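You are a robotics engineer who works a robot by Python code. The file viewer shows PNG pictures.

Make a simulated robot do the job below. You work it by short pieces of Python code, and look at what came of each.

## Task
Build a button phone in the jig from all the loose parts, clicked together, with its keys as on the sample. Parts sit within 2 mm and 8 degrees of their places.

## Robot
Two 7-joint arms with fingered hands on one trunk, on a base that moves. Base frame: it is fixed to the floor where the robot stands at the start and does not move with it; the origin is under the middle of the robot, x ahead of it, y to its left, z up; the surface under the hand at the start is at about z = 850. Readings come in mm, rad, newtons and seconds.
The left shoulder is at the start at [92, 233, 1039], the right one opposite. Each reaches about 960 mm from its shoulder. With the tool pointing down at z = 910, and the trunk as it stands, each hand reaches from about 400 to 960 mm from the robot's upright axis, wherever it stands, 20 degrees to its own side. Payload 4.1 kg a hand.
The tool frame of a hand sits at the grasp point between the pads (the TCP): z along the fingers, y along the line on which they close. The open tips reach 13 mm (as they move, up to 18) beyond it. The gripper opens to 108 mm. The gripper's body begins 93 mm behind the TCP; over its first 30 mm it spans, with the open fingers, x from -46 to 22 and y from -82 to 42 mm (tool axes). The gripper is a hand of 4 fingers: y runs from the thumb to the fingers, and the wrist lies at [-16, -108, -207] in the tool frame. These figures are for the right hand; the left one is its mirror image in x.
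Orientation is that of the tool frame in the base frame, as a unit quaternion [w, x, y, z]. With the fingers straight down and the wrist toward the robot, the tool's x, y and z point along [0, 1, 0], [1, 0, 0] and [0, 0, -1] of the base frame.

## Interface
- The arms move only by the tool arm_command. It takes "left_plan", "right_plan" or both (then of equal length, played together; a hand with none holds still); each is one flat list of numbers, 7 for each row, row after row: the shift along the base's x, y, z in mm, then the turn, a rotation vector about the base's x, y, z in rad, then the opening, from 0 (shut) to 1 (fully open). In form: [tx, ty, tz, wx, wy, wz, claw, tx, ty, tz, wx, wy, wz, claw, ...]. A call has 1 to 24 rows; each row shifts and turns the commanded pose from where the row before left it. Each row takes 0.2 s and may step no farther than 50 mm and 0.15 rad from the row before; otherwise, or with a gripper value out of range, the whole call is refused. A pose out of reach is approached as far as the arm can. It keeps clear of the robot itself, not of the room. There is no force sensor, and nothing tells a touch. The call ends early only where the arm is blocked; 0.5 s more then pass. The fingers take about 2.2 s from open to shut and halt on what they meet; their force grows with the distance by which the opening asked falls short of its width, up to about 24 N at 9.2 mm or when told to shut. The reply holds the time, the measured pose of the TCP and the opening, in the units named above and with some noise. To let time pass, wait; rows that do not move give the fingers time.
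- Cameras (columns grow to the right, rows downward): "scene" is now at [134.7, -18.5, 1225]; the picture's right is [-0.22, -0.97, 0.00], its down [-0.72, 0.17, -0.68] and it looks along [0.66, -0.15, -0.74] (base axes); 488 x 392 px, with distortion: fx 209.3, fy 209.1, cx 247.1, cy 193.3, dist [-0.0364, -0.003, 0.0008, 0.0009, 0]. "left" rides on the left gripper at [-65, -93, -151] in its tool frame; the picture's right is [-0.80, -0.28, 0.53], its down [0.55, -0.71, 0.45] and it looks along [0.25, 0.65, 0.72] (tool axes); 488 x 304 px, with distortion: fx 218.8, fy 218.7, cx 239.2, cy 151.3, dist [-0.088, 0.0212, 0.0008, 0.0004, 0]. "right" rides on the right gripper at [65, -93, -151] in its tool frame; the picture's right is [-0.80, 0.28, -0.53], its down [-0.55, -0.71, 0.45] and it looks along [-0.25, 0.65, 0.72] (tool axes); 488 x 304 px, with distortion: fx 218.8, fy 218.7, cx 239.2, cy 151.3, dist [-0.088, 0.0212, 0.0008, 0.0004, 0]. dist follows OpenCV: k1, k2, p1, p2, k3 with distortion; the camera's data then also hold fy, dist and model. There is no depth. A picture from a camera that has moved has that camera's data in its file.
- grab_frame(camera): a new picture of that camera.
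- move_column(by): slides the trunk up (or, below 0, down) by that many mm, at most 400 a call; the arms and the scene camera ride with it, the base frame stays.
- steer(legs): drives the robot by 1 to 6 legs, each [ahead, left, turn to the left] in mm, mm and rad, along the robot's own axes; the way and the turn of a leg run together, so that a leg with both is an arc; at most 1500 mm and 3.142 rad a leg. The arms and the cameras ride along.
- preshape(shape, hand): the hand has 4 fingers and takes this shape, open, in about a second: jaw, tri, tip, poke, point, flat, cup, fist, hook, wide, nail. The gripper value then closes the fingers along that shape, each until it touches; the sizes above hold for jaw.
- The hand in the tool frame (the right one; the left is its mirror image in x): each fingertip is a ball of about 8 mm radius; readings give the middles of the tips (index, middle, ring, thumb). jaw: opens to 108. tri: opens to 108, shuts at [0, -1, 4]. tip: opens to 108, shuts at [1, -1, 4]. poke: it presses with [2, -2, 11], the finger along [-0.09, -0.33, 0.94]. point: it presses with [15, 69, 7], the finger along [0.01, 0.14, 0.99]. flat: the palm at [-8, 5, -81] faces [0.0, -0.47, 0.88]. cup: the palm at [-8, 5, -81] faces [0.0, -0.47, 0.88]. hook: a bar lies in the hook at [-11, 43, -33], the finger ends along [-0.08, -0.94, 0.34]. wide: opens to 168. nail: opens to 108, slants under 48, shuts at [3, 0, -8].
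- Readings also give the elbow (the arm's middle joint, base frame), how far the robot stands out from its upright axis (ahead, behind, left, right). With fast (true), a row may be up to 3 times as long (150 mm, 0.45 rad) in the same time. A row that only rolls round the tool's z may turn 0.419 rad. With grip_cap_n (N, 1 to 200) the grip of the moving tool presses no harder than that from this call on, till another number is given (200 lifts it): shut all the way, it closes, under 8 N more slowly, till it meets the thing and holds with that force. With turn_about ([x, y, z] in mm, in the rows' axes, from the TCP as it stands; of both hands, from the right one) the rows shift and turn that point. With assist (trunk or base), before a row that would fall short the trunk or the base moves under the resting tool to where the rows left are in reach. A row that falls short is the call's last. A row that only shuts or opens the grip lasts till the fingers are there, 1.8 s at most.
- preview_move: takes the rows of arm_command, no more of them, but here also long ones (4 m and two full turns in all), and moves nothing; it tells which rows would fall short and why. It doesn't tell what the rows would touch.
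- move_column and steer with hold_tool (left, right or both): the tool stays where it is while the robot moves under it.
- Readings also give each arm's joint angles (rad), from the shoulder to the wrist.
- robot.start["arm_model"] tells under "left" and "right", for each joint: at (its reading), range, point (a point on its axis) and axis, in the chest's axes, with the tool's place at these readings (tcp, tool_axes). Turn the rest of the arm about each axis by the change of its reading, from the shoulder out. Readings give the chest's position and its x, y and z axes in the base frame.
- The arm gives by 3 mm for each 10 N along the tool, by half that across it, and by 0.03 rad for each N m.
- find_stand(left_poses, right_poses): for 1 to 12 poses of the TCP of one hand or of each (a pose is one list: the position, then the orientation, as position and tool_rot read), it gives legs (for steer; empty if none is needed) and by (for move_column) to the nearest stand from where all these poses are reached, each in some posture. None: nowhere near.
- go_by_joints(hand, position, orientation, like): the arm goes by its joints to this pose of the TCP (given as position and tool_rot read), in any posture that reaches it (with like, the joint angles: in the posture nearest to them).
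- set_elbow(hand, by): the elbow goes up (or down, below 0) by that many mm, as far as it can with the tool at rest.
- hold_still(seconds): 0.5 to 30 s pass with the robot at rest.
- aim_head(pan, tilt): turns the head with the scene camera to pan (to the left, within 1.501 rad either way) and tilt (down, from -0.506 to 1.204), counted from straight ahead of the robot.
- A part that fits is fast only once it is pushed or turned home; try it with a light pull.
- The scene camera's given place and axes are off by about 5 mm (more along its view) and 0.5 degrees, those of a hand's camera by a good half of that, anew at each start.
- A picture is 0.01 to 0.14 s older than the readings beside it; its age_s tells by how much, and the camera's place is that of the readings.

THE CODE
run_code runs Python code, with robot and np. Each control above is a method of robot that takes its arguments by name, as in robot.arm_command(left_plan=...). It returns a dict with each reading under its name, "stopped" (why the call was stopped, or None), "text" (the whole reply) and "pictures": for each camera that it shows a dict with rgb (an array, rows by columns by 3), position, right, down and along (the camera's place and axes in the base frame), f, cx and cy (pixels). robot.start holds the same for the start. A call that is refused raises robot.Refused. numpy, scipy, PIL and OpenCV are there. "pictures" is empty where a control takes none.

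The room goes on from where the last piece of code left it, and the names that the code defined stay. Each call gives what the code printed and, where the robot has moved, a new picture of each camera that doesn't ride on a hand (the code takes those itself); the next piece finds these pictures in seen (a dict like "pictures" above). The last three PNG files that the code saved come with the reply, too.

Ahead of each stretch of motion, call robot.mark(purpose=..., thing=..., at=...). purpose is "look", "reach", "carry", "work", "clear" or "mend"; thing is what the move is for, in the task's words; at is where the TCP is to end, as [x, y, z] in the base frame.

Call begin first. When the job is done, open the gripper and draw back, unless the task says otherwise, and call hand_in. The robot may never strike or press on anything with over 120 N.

Request:
begin()

```text
The code runs in /workdir/runs/start0.
t: 0.0
left_position: [631.8, 274.5, 1186.4]
left_tool_rot: [-0.001, 0.707, 0.708, 0.0]
left_opening: 107.7
left_shape: jaw
left_fingertips: [[-8.4, 61.6, 3.6], [10.0, 61.0, 3.6], [28.0, 62.1, 0.9], [7.2, -61.6, 2.3]]
left_joint angles: [1.585, 1.103, -0.593, 1.761, 1.379, -1.927, 0.902]
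left_elbow: [368.5, 476.4, 1145.7]
right_position: [520.8, -245.3, 1120.3]
right_tool_rot: [-0.001, 0.707, 0.707, 0.0]
right_opening: 107.8
right_shape: jaw
right_fingertips: [[9.3, 60.3, 3.6], [-10.2, 61.9, 3.8], [-28.2, 62.5, 0.2], [-7.6, -61.4, 1.8]]
right_joint angles: [1.506, 1.26, -0.534, 1.84, -1.677, 1.894, -2.285]
right_elbow: [324.7, -521.7, 1140.2]
trunk travel left (down, up): [-525.0, 415.0]
robot x, y, heading: [-1.5, 2.9, -0.002]
stands out: [713.0, 289.0, 559.0, 603.0]
chest position: [4.9, 0.4, 1019.1]
chest axes: [[1.0, 0.0, -0.004], [0.0, 1.0, 0.0001], [0.004, -0.0001, 1.0]]
head pan, tilt: [-0.227, 0.826]
at 0 s; pictures: scene
```

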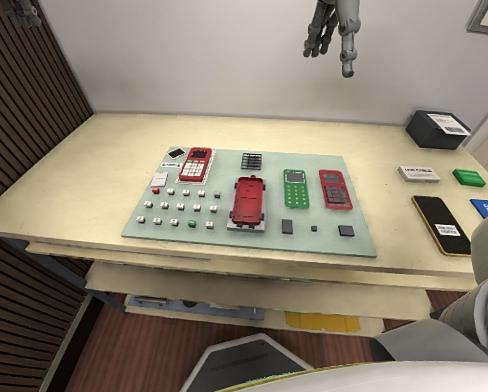

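```python
from PIL import Image
import cv2, json
print(robot.start.keys())
def save(p,name,s=3,crop=None):
    im=p['rgb'] if isinstance(p,dict) else p
    if crop: im=im[crop[1]:crop[3],crop[0]:crop[2]]
    im=cv2.resize(np.ascontiguousarray(im),None,fx=s,fy=s,interpolation=cv2.INTER_CUBIC)
    Image.fromarray(im).save(name)
r=robot.grab_frame(camera='scene')
print(r['text'])
p=r['pictures']['scene']; print({k:v for k,v in p.items() if k!='rgb'})
save(p,'a.png',5,(110,130,390,270))
for c in ['left','right']:
    q=robot.grab_frame(camera=c)['pictures'][c]
    print({k:v for k,v in q.items() if k!='rgb'})
    save(q,c+'.png',2)
print(robot.start['arm_model'])
```

```text
dict_keys(['stopped', 'text', 't', 'left_position', 'left_tool_rot', 'left_opening', 'left_shape', 'left_fingertips', 'left_joint angles', 'left_elbow', 'right_position', 'right_tool_rot', 'right_opening', 'right_shape', 'right_fingertips', 'right_joint angles', 'right_elbow', 'trunk travel left (down, up)', 'robot x, y, heading', 'stands out', 'chest position', 'chest axes', 'head pan, tilt', 'pictures', 'arm_model'])
taken
{'position': array([ 134.7,  -18.5, 1225. ]), 'right': array([-2.247e-01, -9.744e-01,  8.000e-04]), 'down': array([-0.7188,  0.1652, -0.6753]), 'along': array([ 0.6579, -0.1523, -0.7375]), 'f': 209.3, 'cx': 247.1, 'cy': 193.3, 'fy': 209.1, 'dist': array([-0.0364, -0.003 ,  0.0008,  0.0009,  0.    ]), 'model': 'radial', 'age_s': 0.049}
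{'position': array([ 537.7,  209.8, 1336.3]), 'right': array([-0.2825, -0.7981, -0.5323]), 'down': array([-0.7054,  0.5489, -0.4486]), 'along': array([ 0.6501,  0.2487, -0.718 ]), 'f': 218.8, 'cx': 239.2, 'cy': 151.3, 'fy': 218.7, 'dist': array([-0.088 ,  0.0212,  0.0008,  0.0004,  0.    ]), 'model': 'radial', 'age_s': 0.054}
{'position': array([ 428.3, -179.9, 1269.9]), 'right': array([ 0.2825, -0.7981,  0.5322]), 'down': array([-0.7066, -0.5483, -0.4472]), 'along': array([ 0.6488, -0.2497, -0.7189]), 'f': 218.8, 'cx': 239.2, 'cy': 151.3, 'fy': 218.7, 'dist': array([-0.088 ,  0.0212,  0.0008,  0.0004,  0.    ]), 'model': 'radial', 'age_s': 0.046}
{'left': {'at': [1.58528, 1.10375, -0.59324, 1.76086, 1.37794, -1.92684, 0.90234], 'range': [[-1.15192, 2.96706], [-0.40143, 2.56563], [-2.56563, 2.56563], [0.03491, 2.51327], [-2.86234, 2.86234], [-2.00713, 2.00713], [-3.00197, 3.00197]], 'point': [[65.9, 165.8, 0.5], [87.6, 232.9, 21.7], [167.2, 311.5, 47.5], [365.1, 475.7, 129.5], [415.3, 415.5, 207.0], [512.0, 290.8, 379.5], [545.4, 290.8, 335.8]], 'axis': [[0.0012, -0.9554, -0.2954], [-0.0183, -0.2954, 0.9552], [-0.693, -0.6849, -0.225], [0.6078, -0.3872, -0.6933], [-0.2498, 0.7355, -0.6298], [-0.6233, -0.6199, -0.4767], [-0.6075, 0.0, 0.7944]], 'slides': [False, False, False, False, False, False, False], 'tcp': [621.7, 274.6, 173.3], 'tool_axes': [[-0.0001, 1.0, 0.0], [1.0, 0.0001, 0.0071], [0.0071, 0.0, -1.0]]}, 'right': {'at': [1.50587, 1.25995, -0.53337, 1.84028, -1.67639, 1.89455, -2.28429], 'range': [[-1.15192, 2.96706], [-0.40143, 2.56563], [-2.56563, 2.56563], [0.03491, 2.51327], [-2.86234, 2.86234], [-2.00713, 2.00713], [-3.00197, 3.00197]], 'point': [[65.9, -165.5, 0.6], [87.5, -233.1, 20.1], [153.2, -324.2, 44.1], [321.1, -520.4, 122.5], [374.1, -464.3, 201.3],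 [402.2, -260.7, 312.7], [435.6, -260.7, 269.0]], 'axis': [[-0.0012, -0.9553, 0.2957], [-0.0611, -0.295, -0.9535], [0.5716, -0.7935, 0.2089], [-0.6736, -0.3083, 0.6718], [0.2996, 0.717, 0.6294], [-0.601, 0.6542, -0.4592], [0.6072, 0.0001, -0.7945]], 'slides': [False, False, False, False, False, False, False], 'tcp': [511.8, -244.5, 106.5], 'tool_axes': [[-0.0003, 1.0, -0.0001], [1.0, 0.0003, 0.0068], [0.0068, -0.0001, -1.0]]}}
at 0 s; pictures: a.png, left.png, right.png
```

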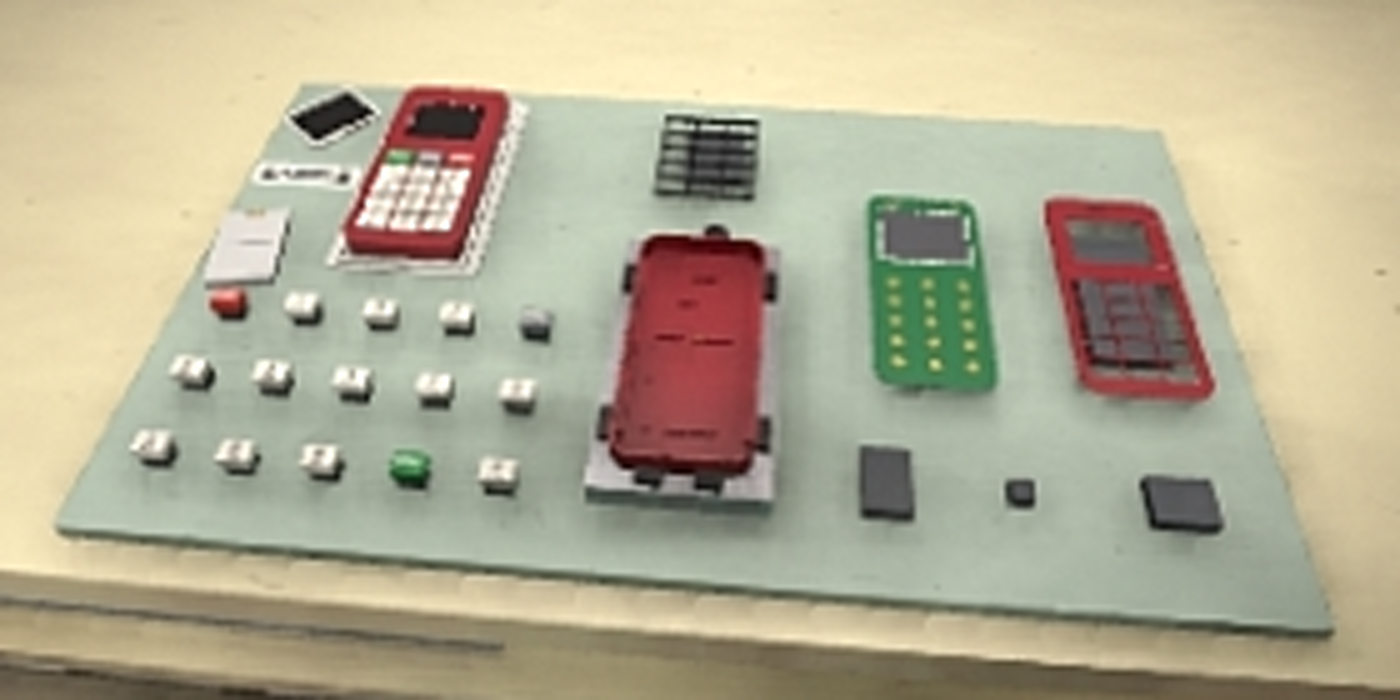

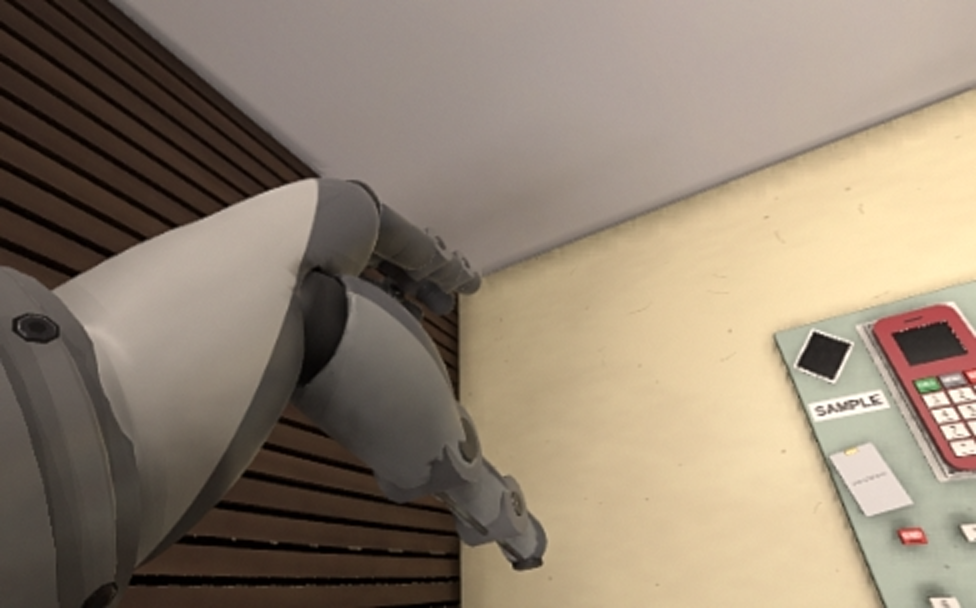

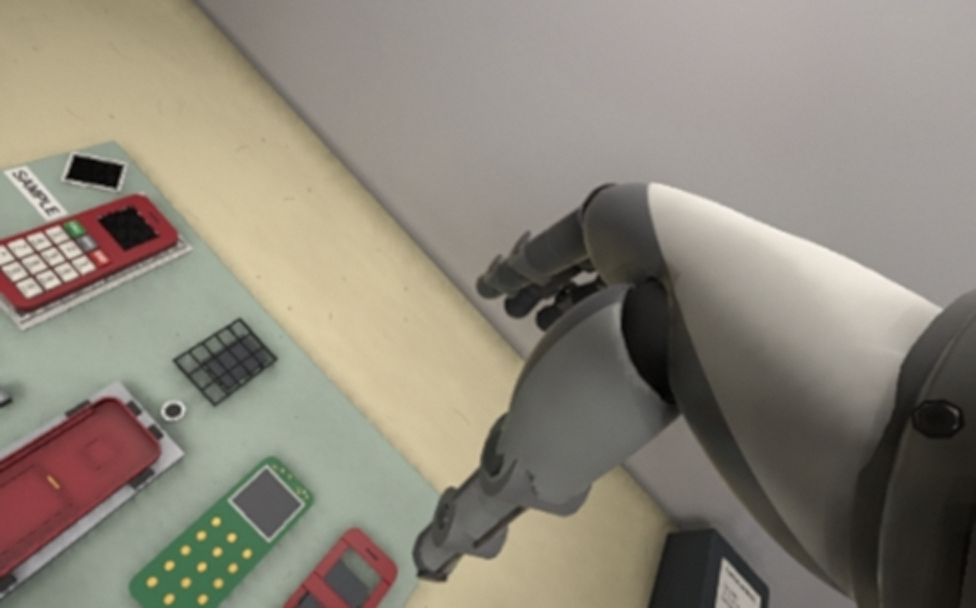

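```python
from scipy.spatial.transform import Rotation as Rot
import time
def grab(cam,n=4):
    ps=[robot.grab_frame(camera=cam)['pictures'][cam] for _ in range(n)]
    p=dict(ps[-1]); p['rgb']=np.clip(np.mean([q['rgb'].astype(float) for q in ps],0)+.5,0,255).astype(np.uint8)
    for k in ['position','right','down','along']:
        p[k]=np.mean([q[k] for q in ps],0)
    p['cam']=cam
    return p
def camR(p):
    M=np.array([p['right'],p['down'],p['along']],float)
    u,s,vt=np.linalg.svd(M); return u@vt
def proj(p,P):
    P=np.asarray(P,float); sh=P.shape[:-1]
    X=(P.reshape(-1,3)-p['position'])@camR(p).T
    z=np.maximum(X[:,2],1e-3)
    x=X[:,0]/z;y=X[:,1]/z
    k1,k2,p1,p2,k3=p['dist']; r2=x*x+y*y
    d=1+k1*r2+k2*r2*r2
    xd=x*d+2*p1*x*y+p2*(r2+2*x*x); yd=y*d+p1*(r2+2*y*y)+2*p2*x*y
    u=p['f']*xd+p['cx']; v=p['fy']*yd+p['cy']
    bad=(r2>3.5)|(X[:,2]<1)
    u[bad]=-1e4; v[bad]=-1e4
    return np.stack([u,v],-1).reshape(*sh,2)
def ray(p,uv):
    K=np.array([[p['f'],0,p['cx']],[0,p['fy'],p['cy']],[0,0,1]])
    xy=cv2.undistortPointsIter(np.array(uv,float).reshape(-1,1,2),K,np.array(p['dist'],float),None,None,(3,50,1e-9)).reshape(-1,2)
    d=np.c_[xy,np.ones(len(xy))]@camR(p)
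    return d/np.linalg.norm(d,axis=1,keepdims=True)
def onz(p,uv,z):
    d=ray(p,uv); t=(z-p['position'][2])/d[:,2]
    return p['position']+d*t[:,None]
def tri(obs):
    A=np.zeros((3,3));b=np.zeros(3)
    for p,uv in obs:
        d=ray(p,uv)[0]; M=np.eye(3)-np.outer(d,d); A+=M; b+=M@p['position']
    X=np.linalg.solve(A,b)
    return X,[np.round(proj(p,X)-uv,2) for p,uv in obs]
def ortho(p,x0,x1,y0,y1,z,s=3,grid=20,name=None):
    # up = +x, left = +y
    xs=x1-(np.arange(int((x1-x0)*s))+.5)/s; ys=y1-(np.arange(int((y1-y0)*s))+.5)/s
    XX,YY=np.meshgrid(xs,ys,indexing='ij')
    uv=proj(p,np.stack([XX,YY,np.full_like(XX,z)],-1)).astype(np.float32)
    im=cv2.remap(p['rgb'],uv[...,0],uv[...,1],cv2.INTER_CUBIC)
    if grid:
        for x in np.arange(np.ceil(x0/grid)*grid,x1,grid):
            v=int((x1-x)*s); cv2.line(im,(0,v),(8,v),(0,0,255),1); cv2.putText(im,str(int(x)),(9,v+4),0,.4,(0,0,255),1)
            for y in np.arange(np.ceil(y0/grid)*grid,y1,grid):
                cv2.circle(im,(int((y1-y)*s),v),1,(0,0,255),-1)
        for y in np.arange(np.ceil(y0/grid)*grid,y1,grid):
            u=int((y1-y)*s); cv2.line(im,(u,0),(u,8),(0,0,255),1); cv2.putText(im,str(int(y)),(u-12,20),0,.4,(0,0,255),1)
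    if name: Image.fromarray(im).save(name)
    return im
S0=grab('scene',8);L0=grab('left',8);R0=grab('right',8)
for p,n in [(S0,'a.png'),(L0,'b.png'),(R0,'c.png')]:
    ortho(p,330,680,-370,170,855,2.5,20,n)
```

```text
at 0 s; pictures: a.png, b.png, c.png
```

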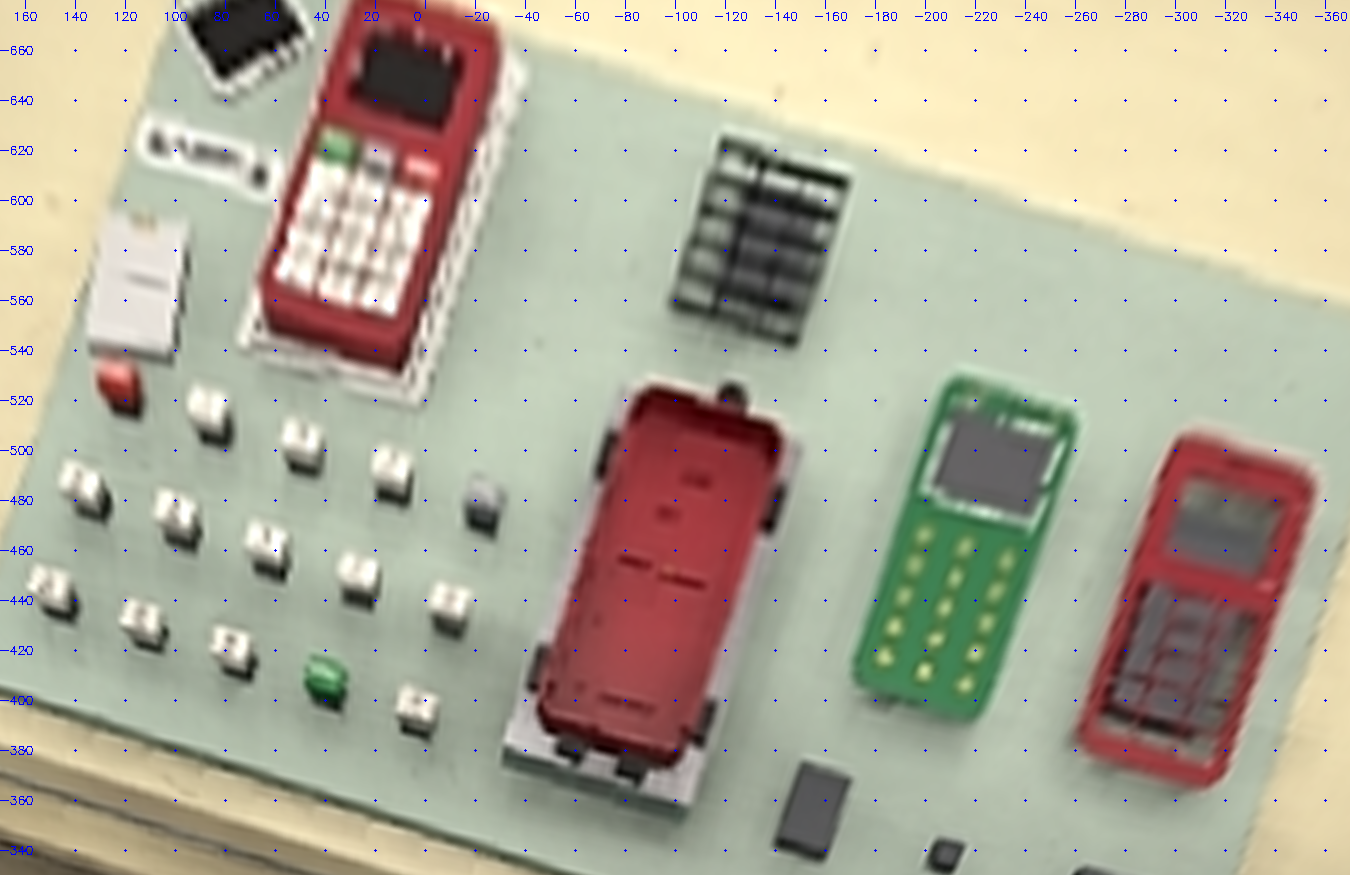

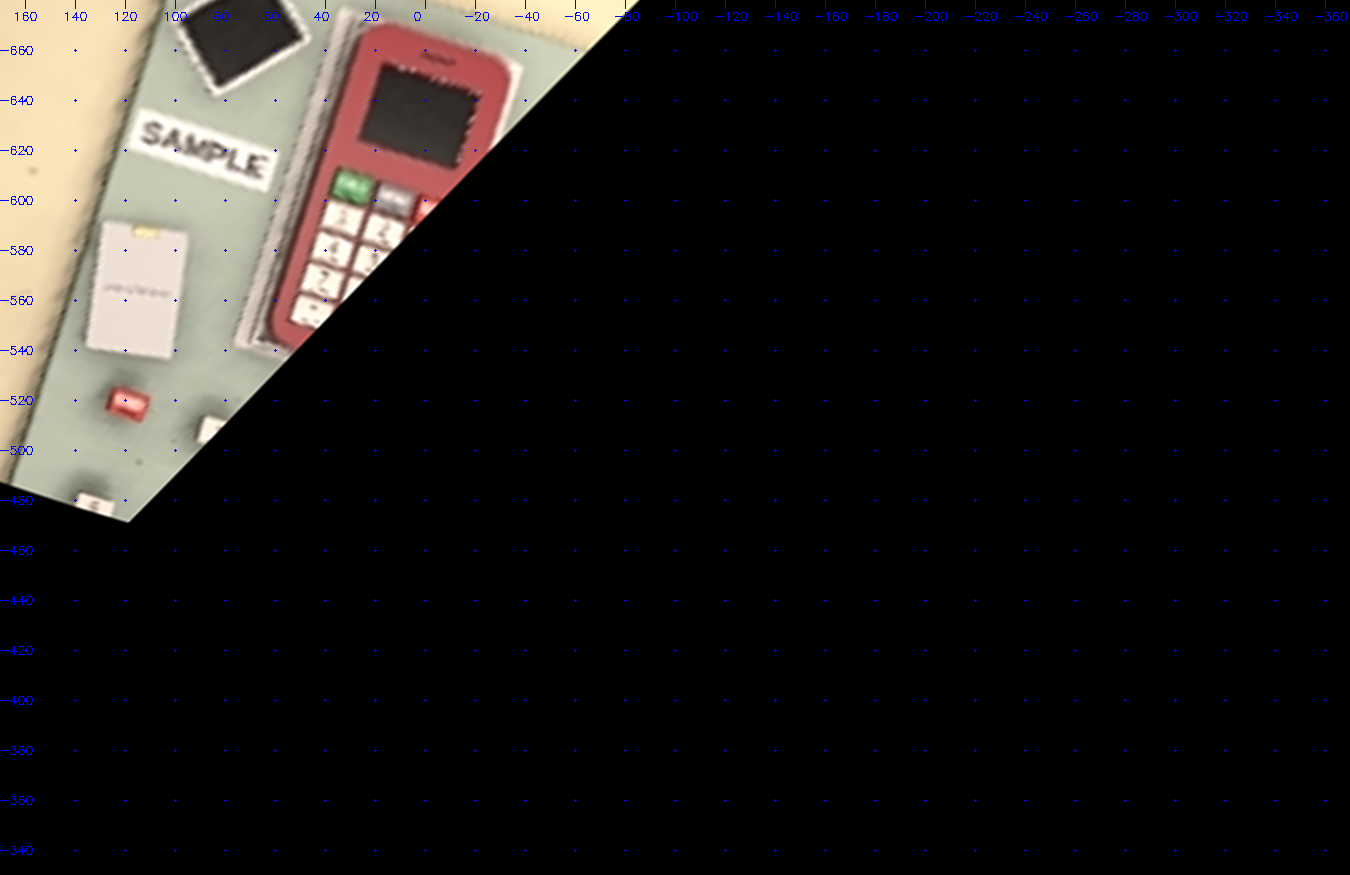

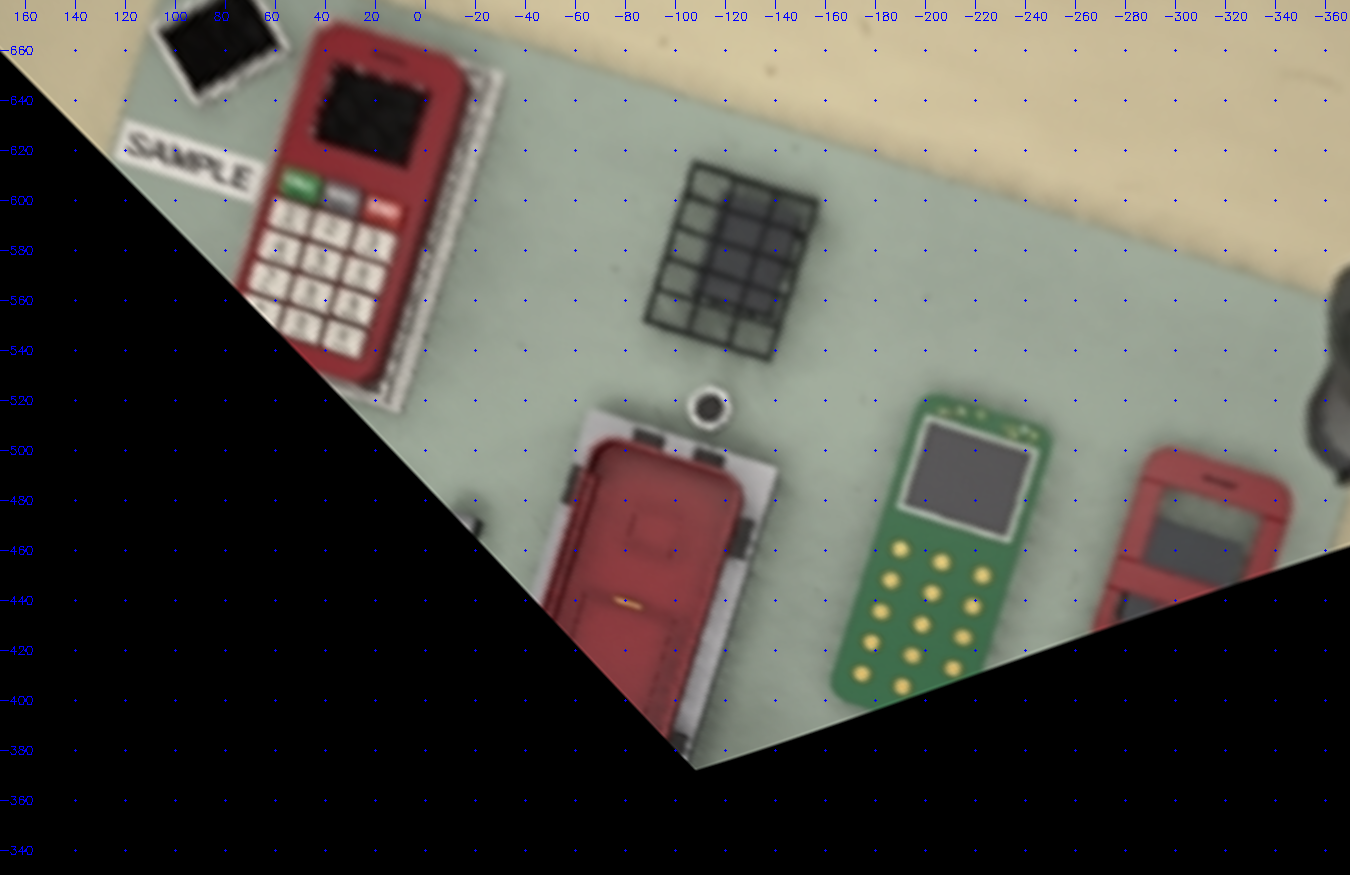

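```python
def qR(q): return Rot.from_quat([q[1],q[2],q[3],q[0]])
def Rq(R):
    q=R.as_quat(); return [q[3],q[0],q[1],q[2]]
R_DOWN=Rot.from_matrix(np.array([[0,1,0],[1,0,0],[0,0,-1]]).T)
def yawR(deg): return Rot.from_euler('z',deg,degrees=True)*R_DOWN
st=robot.start
def prev(hand,poses,cur=None):
    P=np.array(st[hand+'_position']);R=qR(st[hand+'_tool_rot'])
    rows=[]
    for p,Rn in poses:
        rows+=list(np.array(p)-P)+list((Rn*R.inv()).as_rotvec())+[0.4]
        P=np.array(p,float);R=Rn
    return robot.preview_move(**{hand+'_plan':[float(x) for x in rows]})['text']
for hand,poses in [('left',[([470,100,950],yawR(-60)),([565,115,860],yawR(-95)),([420,-75,880],yawR(-106))]),
                   ('left',[([470,100,950],yawR(-16)),([435,145,865],yawR(-16)),([390,5,865],yawR(-16)),([400,-85,880],yawR(-16))]),
                   ('left',[([470,100,950],yawR(-60)),([435,145,865],yawR(-106)),([390,5,865],yawR(-106)),([400,-85,880],yawR(-106))]),
                   ('right',[([470,-150,950],yawR(40)),([517,-115,860],yawR(74)),([465,-92,880],yawR(74)),([430,-300,865],yawR(74))]),
                   ('right',[([470,-150,950],yawR(-16)),([517,-115,860],yawR(-16)),([400,-85,880],yawR(-16)),([390,5,865],yawR(-16)),([435,145,865],yawR(-16))])]:
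    print(hand,prev(hand,poses)); print()
```

```text
left every row is in reach
left fingertips at the last pose, as now bent (base frame): [[393.0, -131.0, 877.0], [411.0, -136.0, 877.0], [428.0, -142.0, 881.0], [442.0, -18.0, 878.0]]

left left hand would fall short: row 1, 2, 3, 4 (row 1: joint 4, 6 at its end (1 is at the shoulder); short by 48.0 mm and 0.035 rad; another posture of the arm reaches the last pose; with assist the robot looks for a place from which the rows are in reach)
left fingertips at the last pose, as now bent (base frame): [[454.0, -111.0, 877.0], [459.0, -92.0, 877.0], [465.0, -75.0, 881.0], [341.0, -61.0, 878.0]]

left every row is in reach
left fingertips at the last pose, as now bent (base frame): [[373.0, -141.0, 877.0], [391.0, -146.0, 877.0], [408.0, -152.0, 881.0], [422.0, -28.0, 878.0]]

right right hand would fall short: row 2, 3, 4 (row 2: joint 7 at its end (1 is at the shoulder); short by 55.0 mm and 0.297 rad; another posture of the arm reaches the last pose; with assist the robot looks for a place from which the rows are in reach)
right fingertips at the last pose, as now bent (base frame): [[437.0, -238.0, 862.0], [456.0, -243.0, 862.0], [473.0, -247.0, 866.0], [419.0, -360.0, 863.0]]

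right every row is in reach
right fingertips at the last pose, as now bent (base frame): [[495.0, 137.0, 862.0], [491.0, 119.0, 862.0], [486.0, 102.0, 866.0], [373.0, 156.0, 863.0]]
at 0 s; pictures: scene
```

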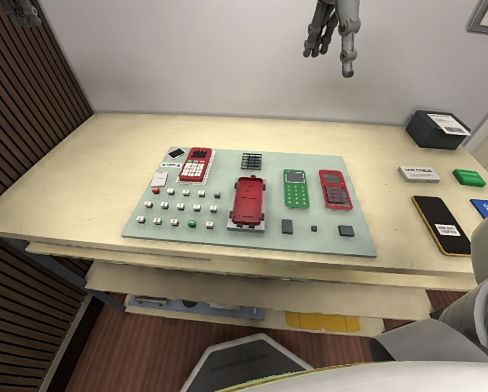

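```python
robot.mark(purpose='reach',thing='battery',at=[565,117,858])
r=robot.preshape(shape='nail',hand='left')
print(r['text'])
L1=grab('left'); save(L1,'a.png',3)
import inspect
print([m for m in dir(robot) if not m.startswith('_')])
```

```text
t: 0.9
left_position: [632.1, 274.6, 1186.6]
left_tool_rot: [-0.001, 0.707, 0.708, 0.0]
left_opening: 103.6
left_shape: nail
left_fingertips: [[-1.1, 60.4, 4.1], [10.6, -4.2, -47.1], [27.1, -8.1, -56.7], [7.2, -61.6, 2.3]]
left_joint angles: [1.587, 1.103, -0.593, 1.759, 1.377, -1.927, 0.901]
left_elbow: [368.5, 476.4, 1145.7]
right_position: [521.0, -245.3, 1120.5]
right_tool_rot: [-0.001, 0.707, 0.707, 0.0]
right_opening: 107.8
right_shape: jaw
right_fingertips: [[9.3, 60.3, 3.6], [-10.2, 61.9, 3.8], [-28.2, 62.5, 0.2], [-7.6, -61.4, 1.8]]
right_joint angles: [1.506, 1.258, -0.534, 1.838, -1.676, 1.895, -2.285]
right_elbow: [329.5, -519.9, 1138.5]
trunk travel left (down, up): [-525.0, 415.0]
robot x, y, heading: [-1.5, 2.9, -0.002]
stands out: [701.0, 289.0, 559.0, 603.0]
chest position: [4.9, 0.4, 1019.1]
chest axes: [[1.0, 0.0, -0.004], [0.0, 1.0, 0.0001], [0.004, -0.0001, 1.0]]
head pan, tilt: [-0.227, 0.826]
['Refused', 'start']
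at 1 s; pictures: scene, a.png
```

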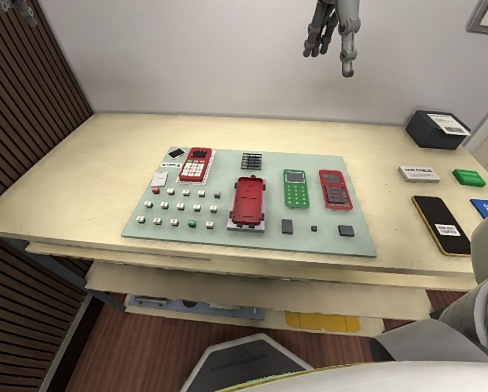

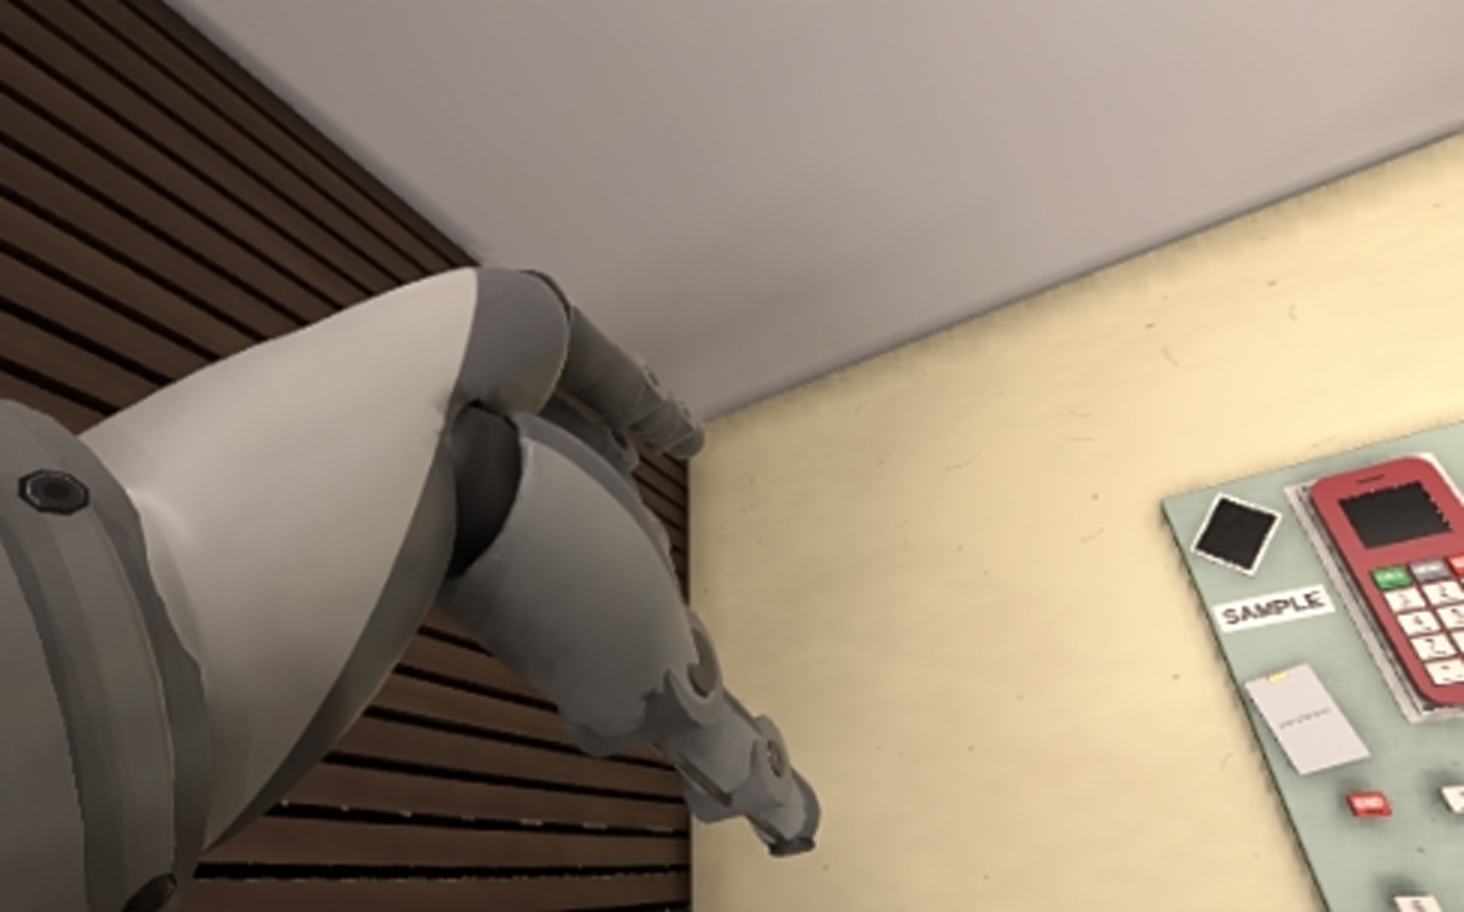

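```python
from scipy.spatial.transform import Slerp
LOG=[]
CMD={'left':[np.array([631.8,274.5,1186.4]),yawR(0),1.0],'right':[np.array([520.8,-245.3,1120.3]),yawR(0),1.0]}
def mkrows(hand,wps,vmax=40,wmax=0.13,n=None):
    """wps: list of (pos,R,claw[,step]) ; returns rows (list of 7-lists) and the end state"""
    P,R,c=CMD[hand]; P=P.copy(); rows=[]
    for w in wps:
        p=P if w[0] is None else np.array(w[0],float); Rn=R if w[1] is None else w[1]; cn=c if w[2] is None else w[2]
        v=w[3] if len(w)>3 else vmax
        rv=(Rn*R.inv()).as_rotvec()
        k=int(max(1,np.ceil(np.linalg.norm(p-P)/v-1e-6),np.ceil(np.linalg.norm(rv)/wmax)))
        if n and len(wps)==1: k=max(k,n)
        for i in range(k):
            rows.append(list((p-P)/k)+list(rv/k)+[cn])
        P,R,c=p,Rn,cn
    return rows,[P,R,c]
def show(r,h):
    R=qR(r[h+'_tool_rot']); e=(R*CMD[h][1].inv()).as_rotvec()
    print(h,'t',r['t'],'pos',r[h+'_position'],'err',np.round(np.array(r[h+'_position'])-CMD[h][0],1),'rot err',np.round(e,3),'open',r[h+'_opening'],'tips',r[h+'_fingertips'][0],r[h+'_fingertips'][3],'stopped',r['stopped'])
LAST={}
def go(left=None,right=None,quiet=False,**kw):
    plans={};ends={}
    for h,w in (('left',left),('right',right)):
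        if w: plans[h],ends[h]=mkrows(h,w)
    n=max(len(v) for v in plans.values())
    for h,w in (('left',left),('right',right)):
        if w and len(plans[h])<n:
            if len(w)==1: plans[h],ends[h]=mkrows(h,w,n=n)
            else: plans[h]+= [[0]*6+[plans[h][-1][6]]]*(n-len(plans[h]))
    for i in range(0,n,24):
        r=robot.arm_command(**{h+'_plan':[float(x) for row in plans[h][i:i+24] for x in row] for h in plans},**kw)
        if r['stopped']: break
    for h in ends: CMD[h]=ends[h]
    LAST['r']=r; LOG.append({k:v for k,v in r.items() if k!='pictures'})
    if r['stopped']: print(r['text'])
    if not quiet:
        for h in ends: show(r,h)
    return r
robot.mark(purpose='reach',thing='speaker and battery',at=[517,-115,858])
r=robot.preshape(shape='nail',hand='right')
r=go(left=[([560,170,1030],yawR(-60),0.43)],right=[([470,-170,1000],yawR(-10),0.26)])
print(r['text'])
g=robot.grab_frame(camera='left'); print(g.keys())
L2=grab('left');R2=grab('right');save(L2,'a.png',3);save(R2,'b.png',3)
```

```text
left t 5.0 pos [557.7, 169.7, 1030.2] err [-2.3 -0.3  0.2] rot err [0.002 0.001 0.002] open 46.8 tips [-0.3, 29.5, -8.8] [2.1, -31.8, -9.0] stopped None
right t 5.0 pos [469.3, -170.0, 999.5] err [-0.7  0.  -0.5] rot err [-0.002 -0.001  0.006] open 29.7 tips [2.7, 21.3, -8.1] [-0.4, -22.9, -8.7] stopped None
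t: 5.0
left_position: [557.7, 169.7, 1030.2]
left_tool_rot: [-0.001, 0.966, 0.26, 0.0]
left_opening: 46.8
left_shape: nail
left_fingertips: [[-0.3, 29.5, -8.8], [8.4, -3.4, -51.4], [26.1, -8.2, -60.2], [2.1, -31.8, -9.0]]
left_joint angles: [1.237, 1.126, -0.492, 2.098, 1.759, -1.482, 0.239]
left_elbow: [353.6, 512.8, 1050.1]
right_position: [469.3, -170.0, 999.5]
right_tool_rot: [0.001, 0.764, 0.645, 0.0]
right_opening: 29.7
right_shape: nail
right_fingertips: [[2.7, 21.3, -8.1], [-10.7, -3.9, -51.4], [-27.0, -7.2, -59.6], [-0.4, -22.9, -8.7]]
right_joint angles: [1.641, 1.206, -0.916, 2.208, -1.696, 1.789, -1.655]
right_elbow: [345.5, -495.6, 1157.8]
left joints allow a turn about the tool's z of: [2.967, -3.491]
right joints allow a turn about the tool's z of: [5.236, -1.047]
trunk travel left (down, up): [-525.0, 415.0]
robot x, y, heading: [-1.5, 2.9, -0.002]
stands out: [618.0, 289.0, 593.0, 567.0]
chest position: [4.0, 0.3, 1016.6]
chest axes: [[1.0, 0.0, -0.0038], [0.0, 1.0, -0.0001], [0.0038, 0.0001, 1.0]]
head pan, tilt: [-0.227, 0.826]
dict_keys(['stopped', 'text', 'taken', 'pictures'])
at 5 s; pictures: scene, a.png, b.png
```

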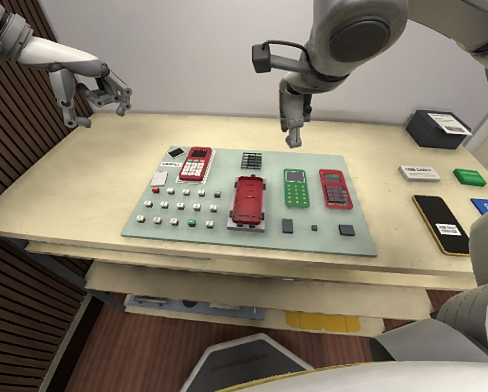

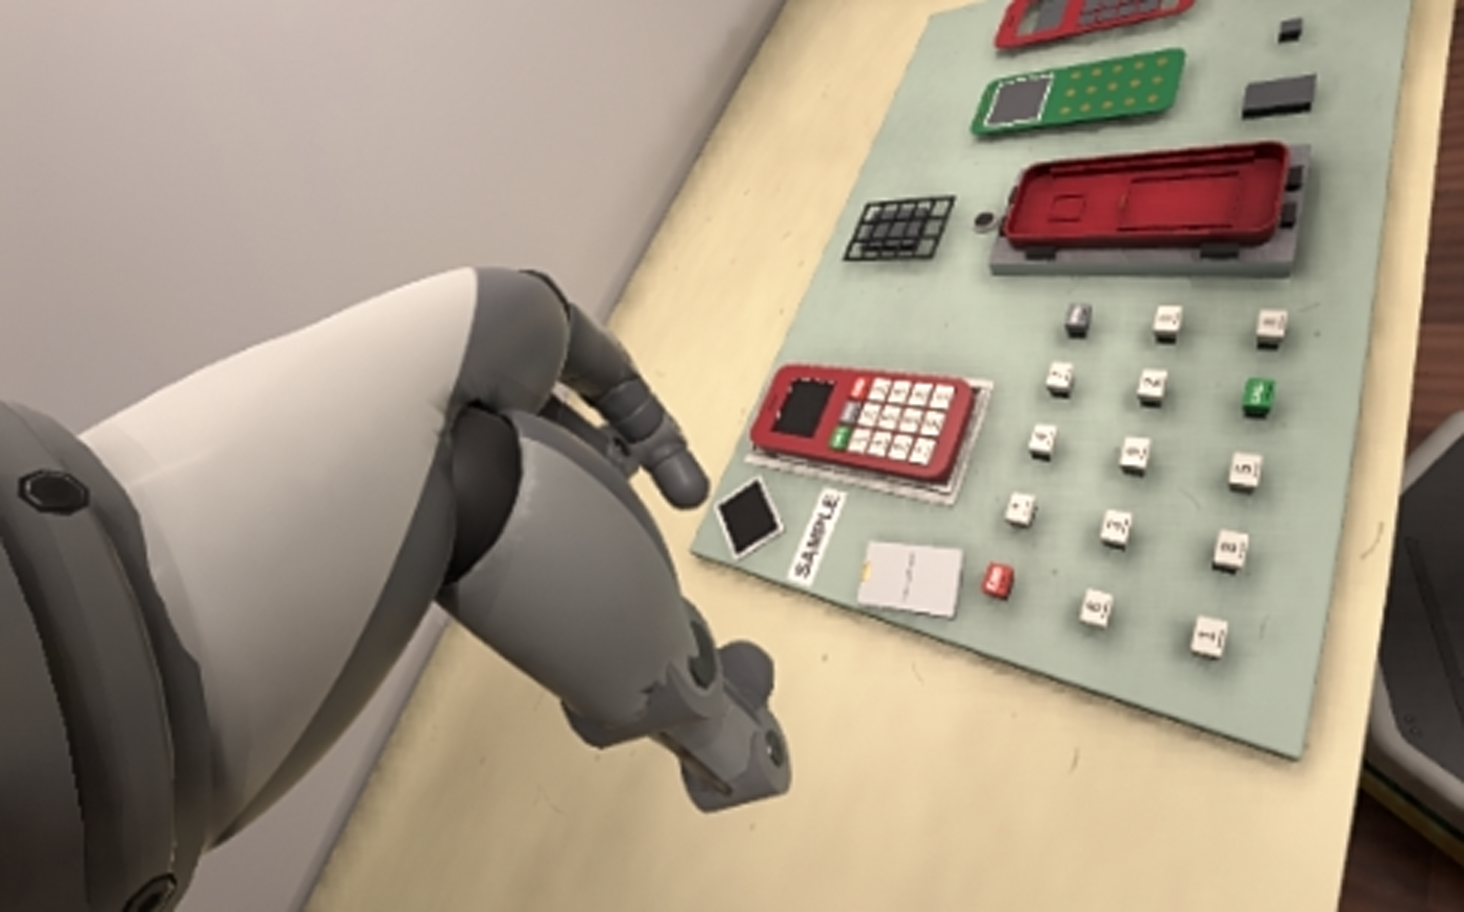

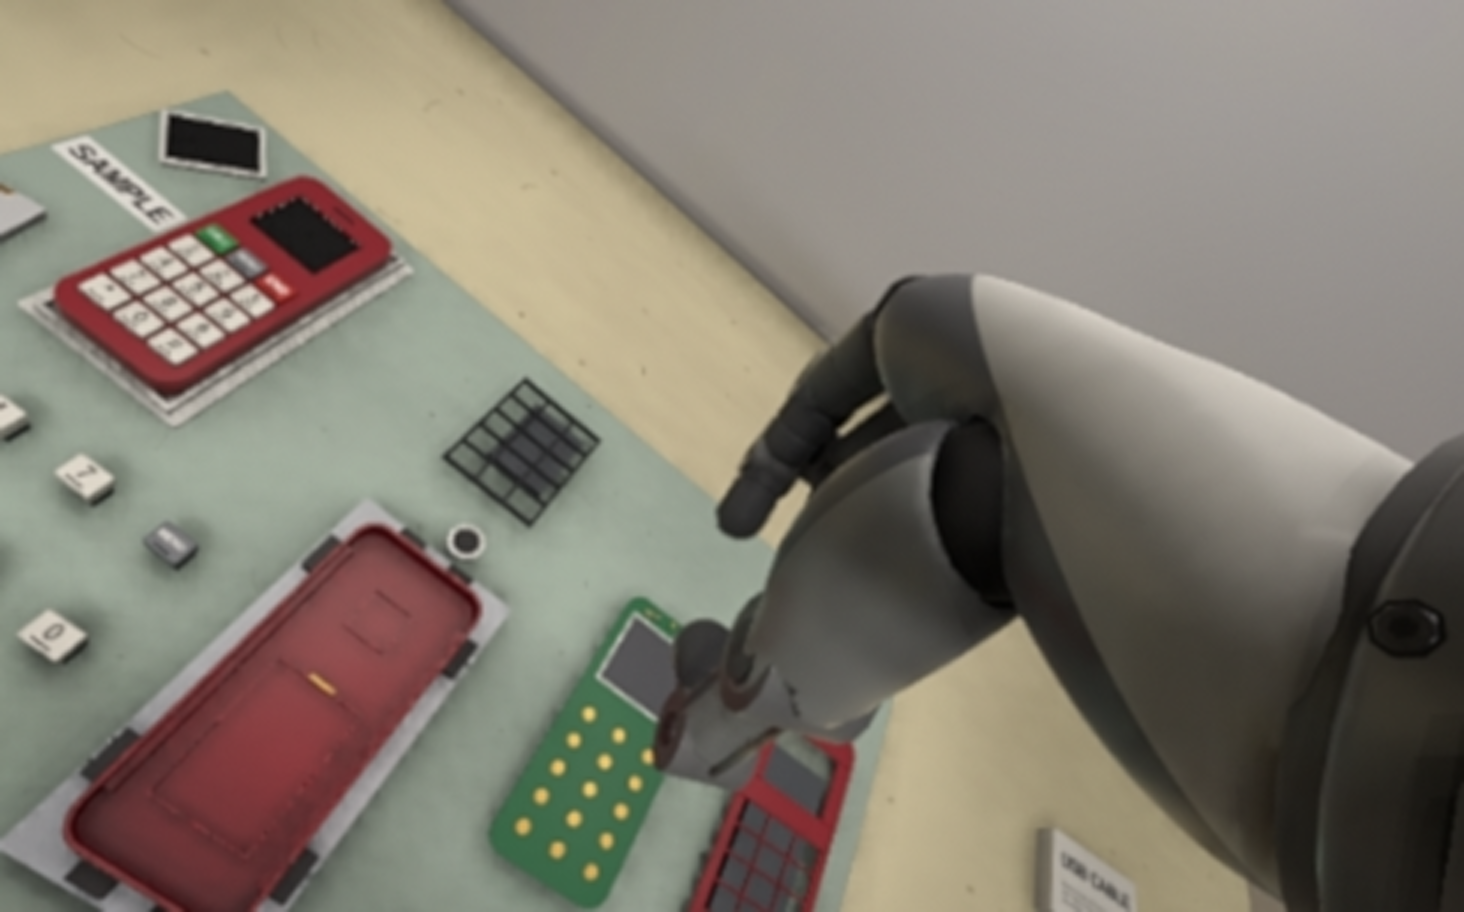

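```python
ANG=-16.0; ORG=np.array([440.,-85.])
def E():
    a=np.radians(ANG); return np.array([np.cos(a),np.sin(a),0]),np.array([-np.sin(a),np.cos(a),0])
def M2B(a,b,z):
    e1,e2=E(); a,b,z=np.broadcast_arrays(np.asarray(a,float),np.asarray(b,float),np.asarray(z,float))
    return np.stack([ORG[0]+a*e1[0]+b*e2[0],ORG[1]+a*e1[1]+b*e2[1],z],-1)
def B2M(P):
    e1,e2=E(); P=np.asarray(P,float); d=P-np.r_[ORG,0]
    return np.stack([d@e1,d@e2,P[...,2]],-1)
def om(p,a0,a1,b0,b1,z,s=4,grid=10,name=None,gain=1.0):
    As=a1-(np.arange(int((a1-a0)*s))+.5)/s; Bs=b1-(np.arange(int((b1-b0)*s))+.5)/s
    AA,BB=np.meshgrid(As,Bs,indexing='ij')
    uv=proj(p,M2B(AA,BB,z)).astype(np.float32)
    im=cv2.remap(p['rgb'],uv[...,0],uv[...,1],cv2.INTER_CUBIC)
    if gain!=1: im=np.clip(im*float(gain),0,255).astype(np.uint8)
    if grid:
        for x in np.arange(np.ceil(a0/grid)*grid,a1,grid):
            v=int((a1-x)*s); cv2.putText(im,str(int(x)),(1,v+4),0,.38,(0,0,255),1)
            for y in np.arange(np.ceil(b0/grid)*grid,b1,grid):
                cv2.circle(im,(int((b1-y)*s),v),1,(0,120,255),-1)
        for y in np.arange(np.ceil(b0/grid)*grid,b1,grid):
            u=int((b1-y)*s); cv2.putText(im,str(int(y)),(u-10,12),0,.38,(0,0,255),1)
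    if name: Image.fromarray(im).save(name)
    return im
def hcat(ims,name):
    H=max(i.shape[0] for i in ims)
    Image.fromarray(np.hstack([np.pad(i,((0,H-i.shape[0]),(0,4),(0,0))) for i in ims])).save(name)
om(L2,-90,210,-40,280,853,4,20,'a.png')
om(R2,-90,210,-200,200,853,3.5,20,'b.png')
print(tri([(L2,[695/3,550/3]),(R2,[228/3,92/3]),(L0,[776/2,334/2]),(R0,[113/2,142/2])]))
```

```text
(array([701.09970195,  94.11856998, 860.28894987]), [array([-1.46,  0.73]), array([1.35, 0.61]), array([1.45, 1.82]), array([ 0.42, -0.54])])
at 5 s; pictures: a.png, b.png
```

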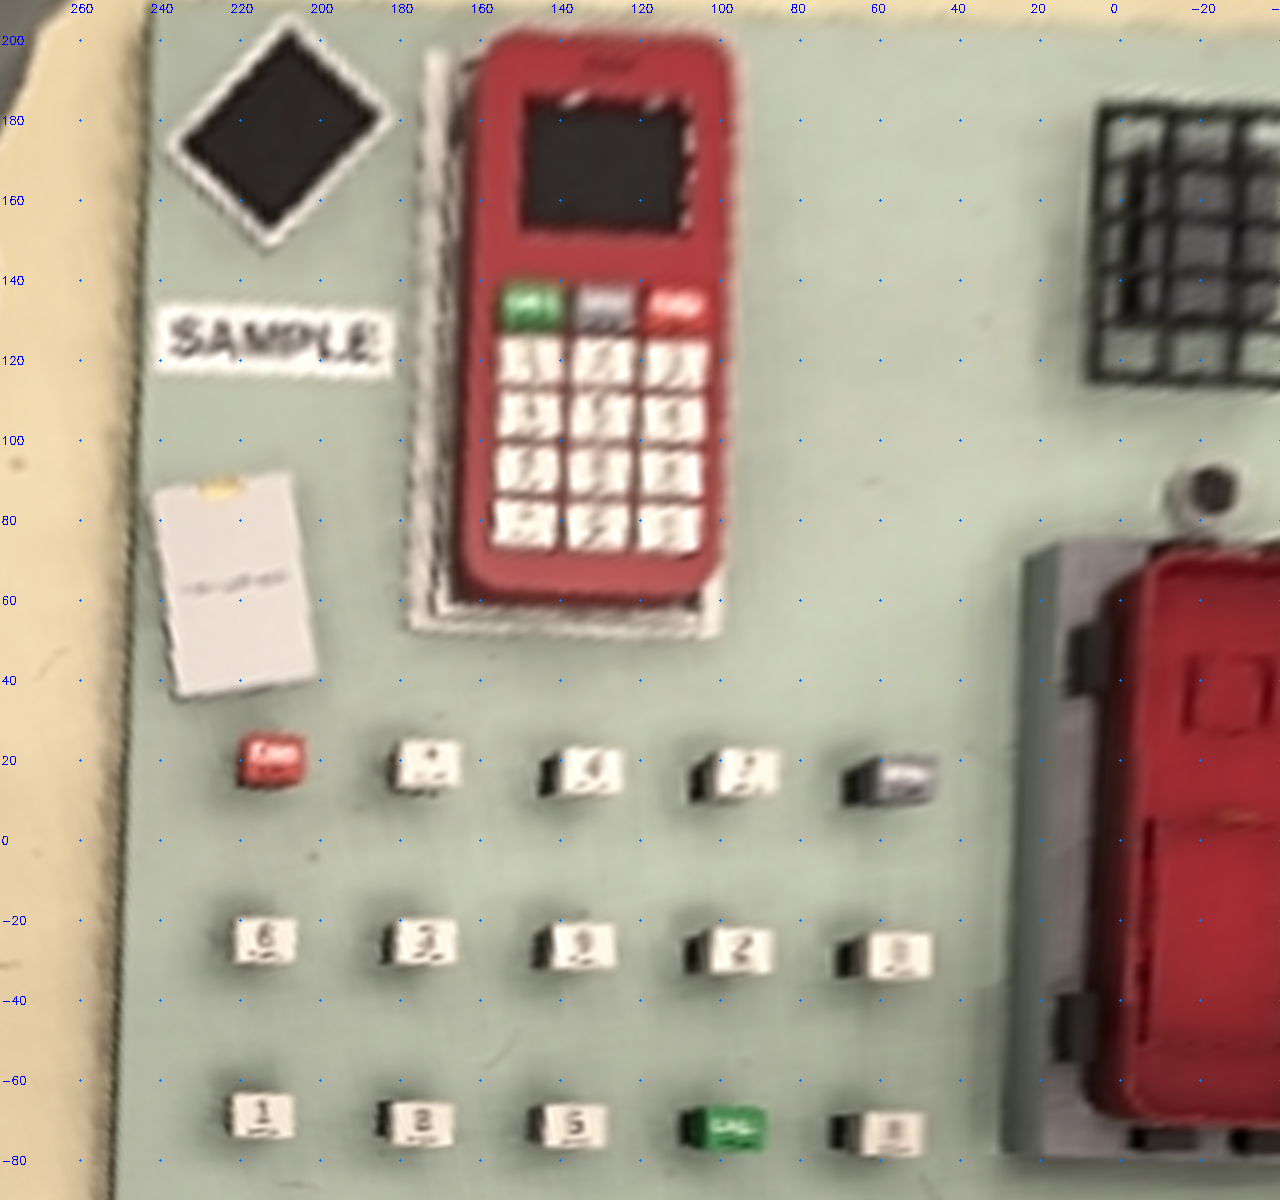

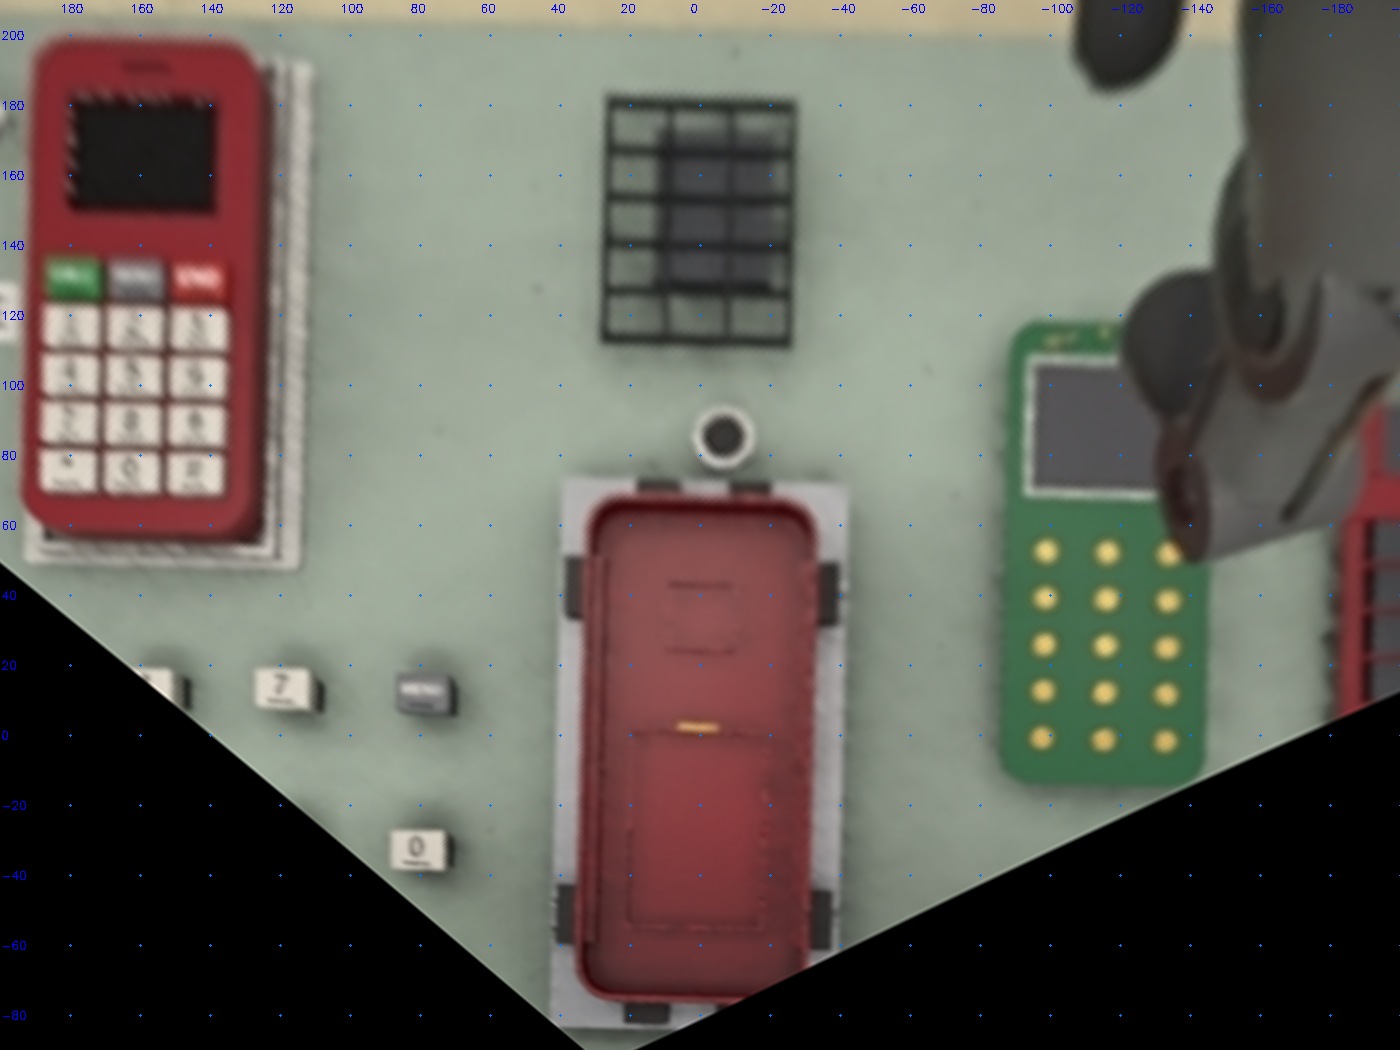

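```python
r=go(left=[([563,120,925],yawR(-98),0.43)],right=[([515,-113,935],yawR(-16.8),0.26)])
print(r['text'])
L3=grab('left',6);R3=grab('right',6);S3=grab('scene',6);save(L3,'a.png',3);save(R3,'b.png',3);save(S3,'c.png',4,(60,40,380,260))
```

```text
left t 6.8 pos [560.1, 120.7, 925.2] err [-2.9  0.7  0.2] rot err [ 0.002 -0.    -0.   ] open 46.8 tips [-0.3, 29.5, -8.8] [2.1, -31.8, -9.0] stopped None
right t 6.8 pos [514.2, -113.0, 934.8] err [-0.8  0.  -0.2] rot err [-0.004 -0.001 -0.001] open 29.7 tips [2.7, 21.3, -8.1] [-0.4, -22.9, -8.7] stopped None
t: 6.8
left_position: [560.1, 120.7, 925.2]
left_tool_rot: [-0.001, 0.998, -0.07, 0.0]
left_opening: 46.8
left_shape: nail
left_fingertips: [[-0.3, 29.5, -8.8], [8.4, -3.4, -51.4], [26.1, -8.2, -60.2], [2.1, -31.8, -9.0]]
left_joint angles: [1.124, 0.899, -0.55, 1.955, 1.892, -1.534, -0.435]
left_elbow: [394.8, 462.2, 980.4]
right_position: [514.2, -113.0, 934.8]
right_tool_rot: [0.002, 0.803, 0.596, -0.001]
right_opening: 29.7
right_shape: nail
right_fingertips: [[2.7, 21.3, -8.1], [-10.7, -3.9, -51.4], [-27.0, -7.2, -59.6], [-0.4, -22.9, -8.7]]
right_joint angles: [1.677, 0.983, -1.157, 2.11, -1.861, 1.765, -1.421]
right_elbow: [402.9, -428.7, 1152.2]
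left joints allow a turn about the tool's z of: [2.618, -4.014]
right joints allow a turn about the tool's z of: [5.061, -1.222]
trunk travel left (down, up): [-525.0, 415.0]
robot x, y, heading: [-1.5, 2.9, -0.002]
stands out: [641.0, 289.0, 545.0, 493.0]
chest position: [5.2, -0.4, 1018.7]
chest axes: [[1.0, 0.0, -0.0041], [0.0, 1.0, -0.0002], [0.0041, 0.0002, 1.0]]
head pan, tilt: [-0.227, 0.826]
at 7 s; pictures: scene, a.png, b.png, c.png
```

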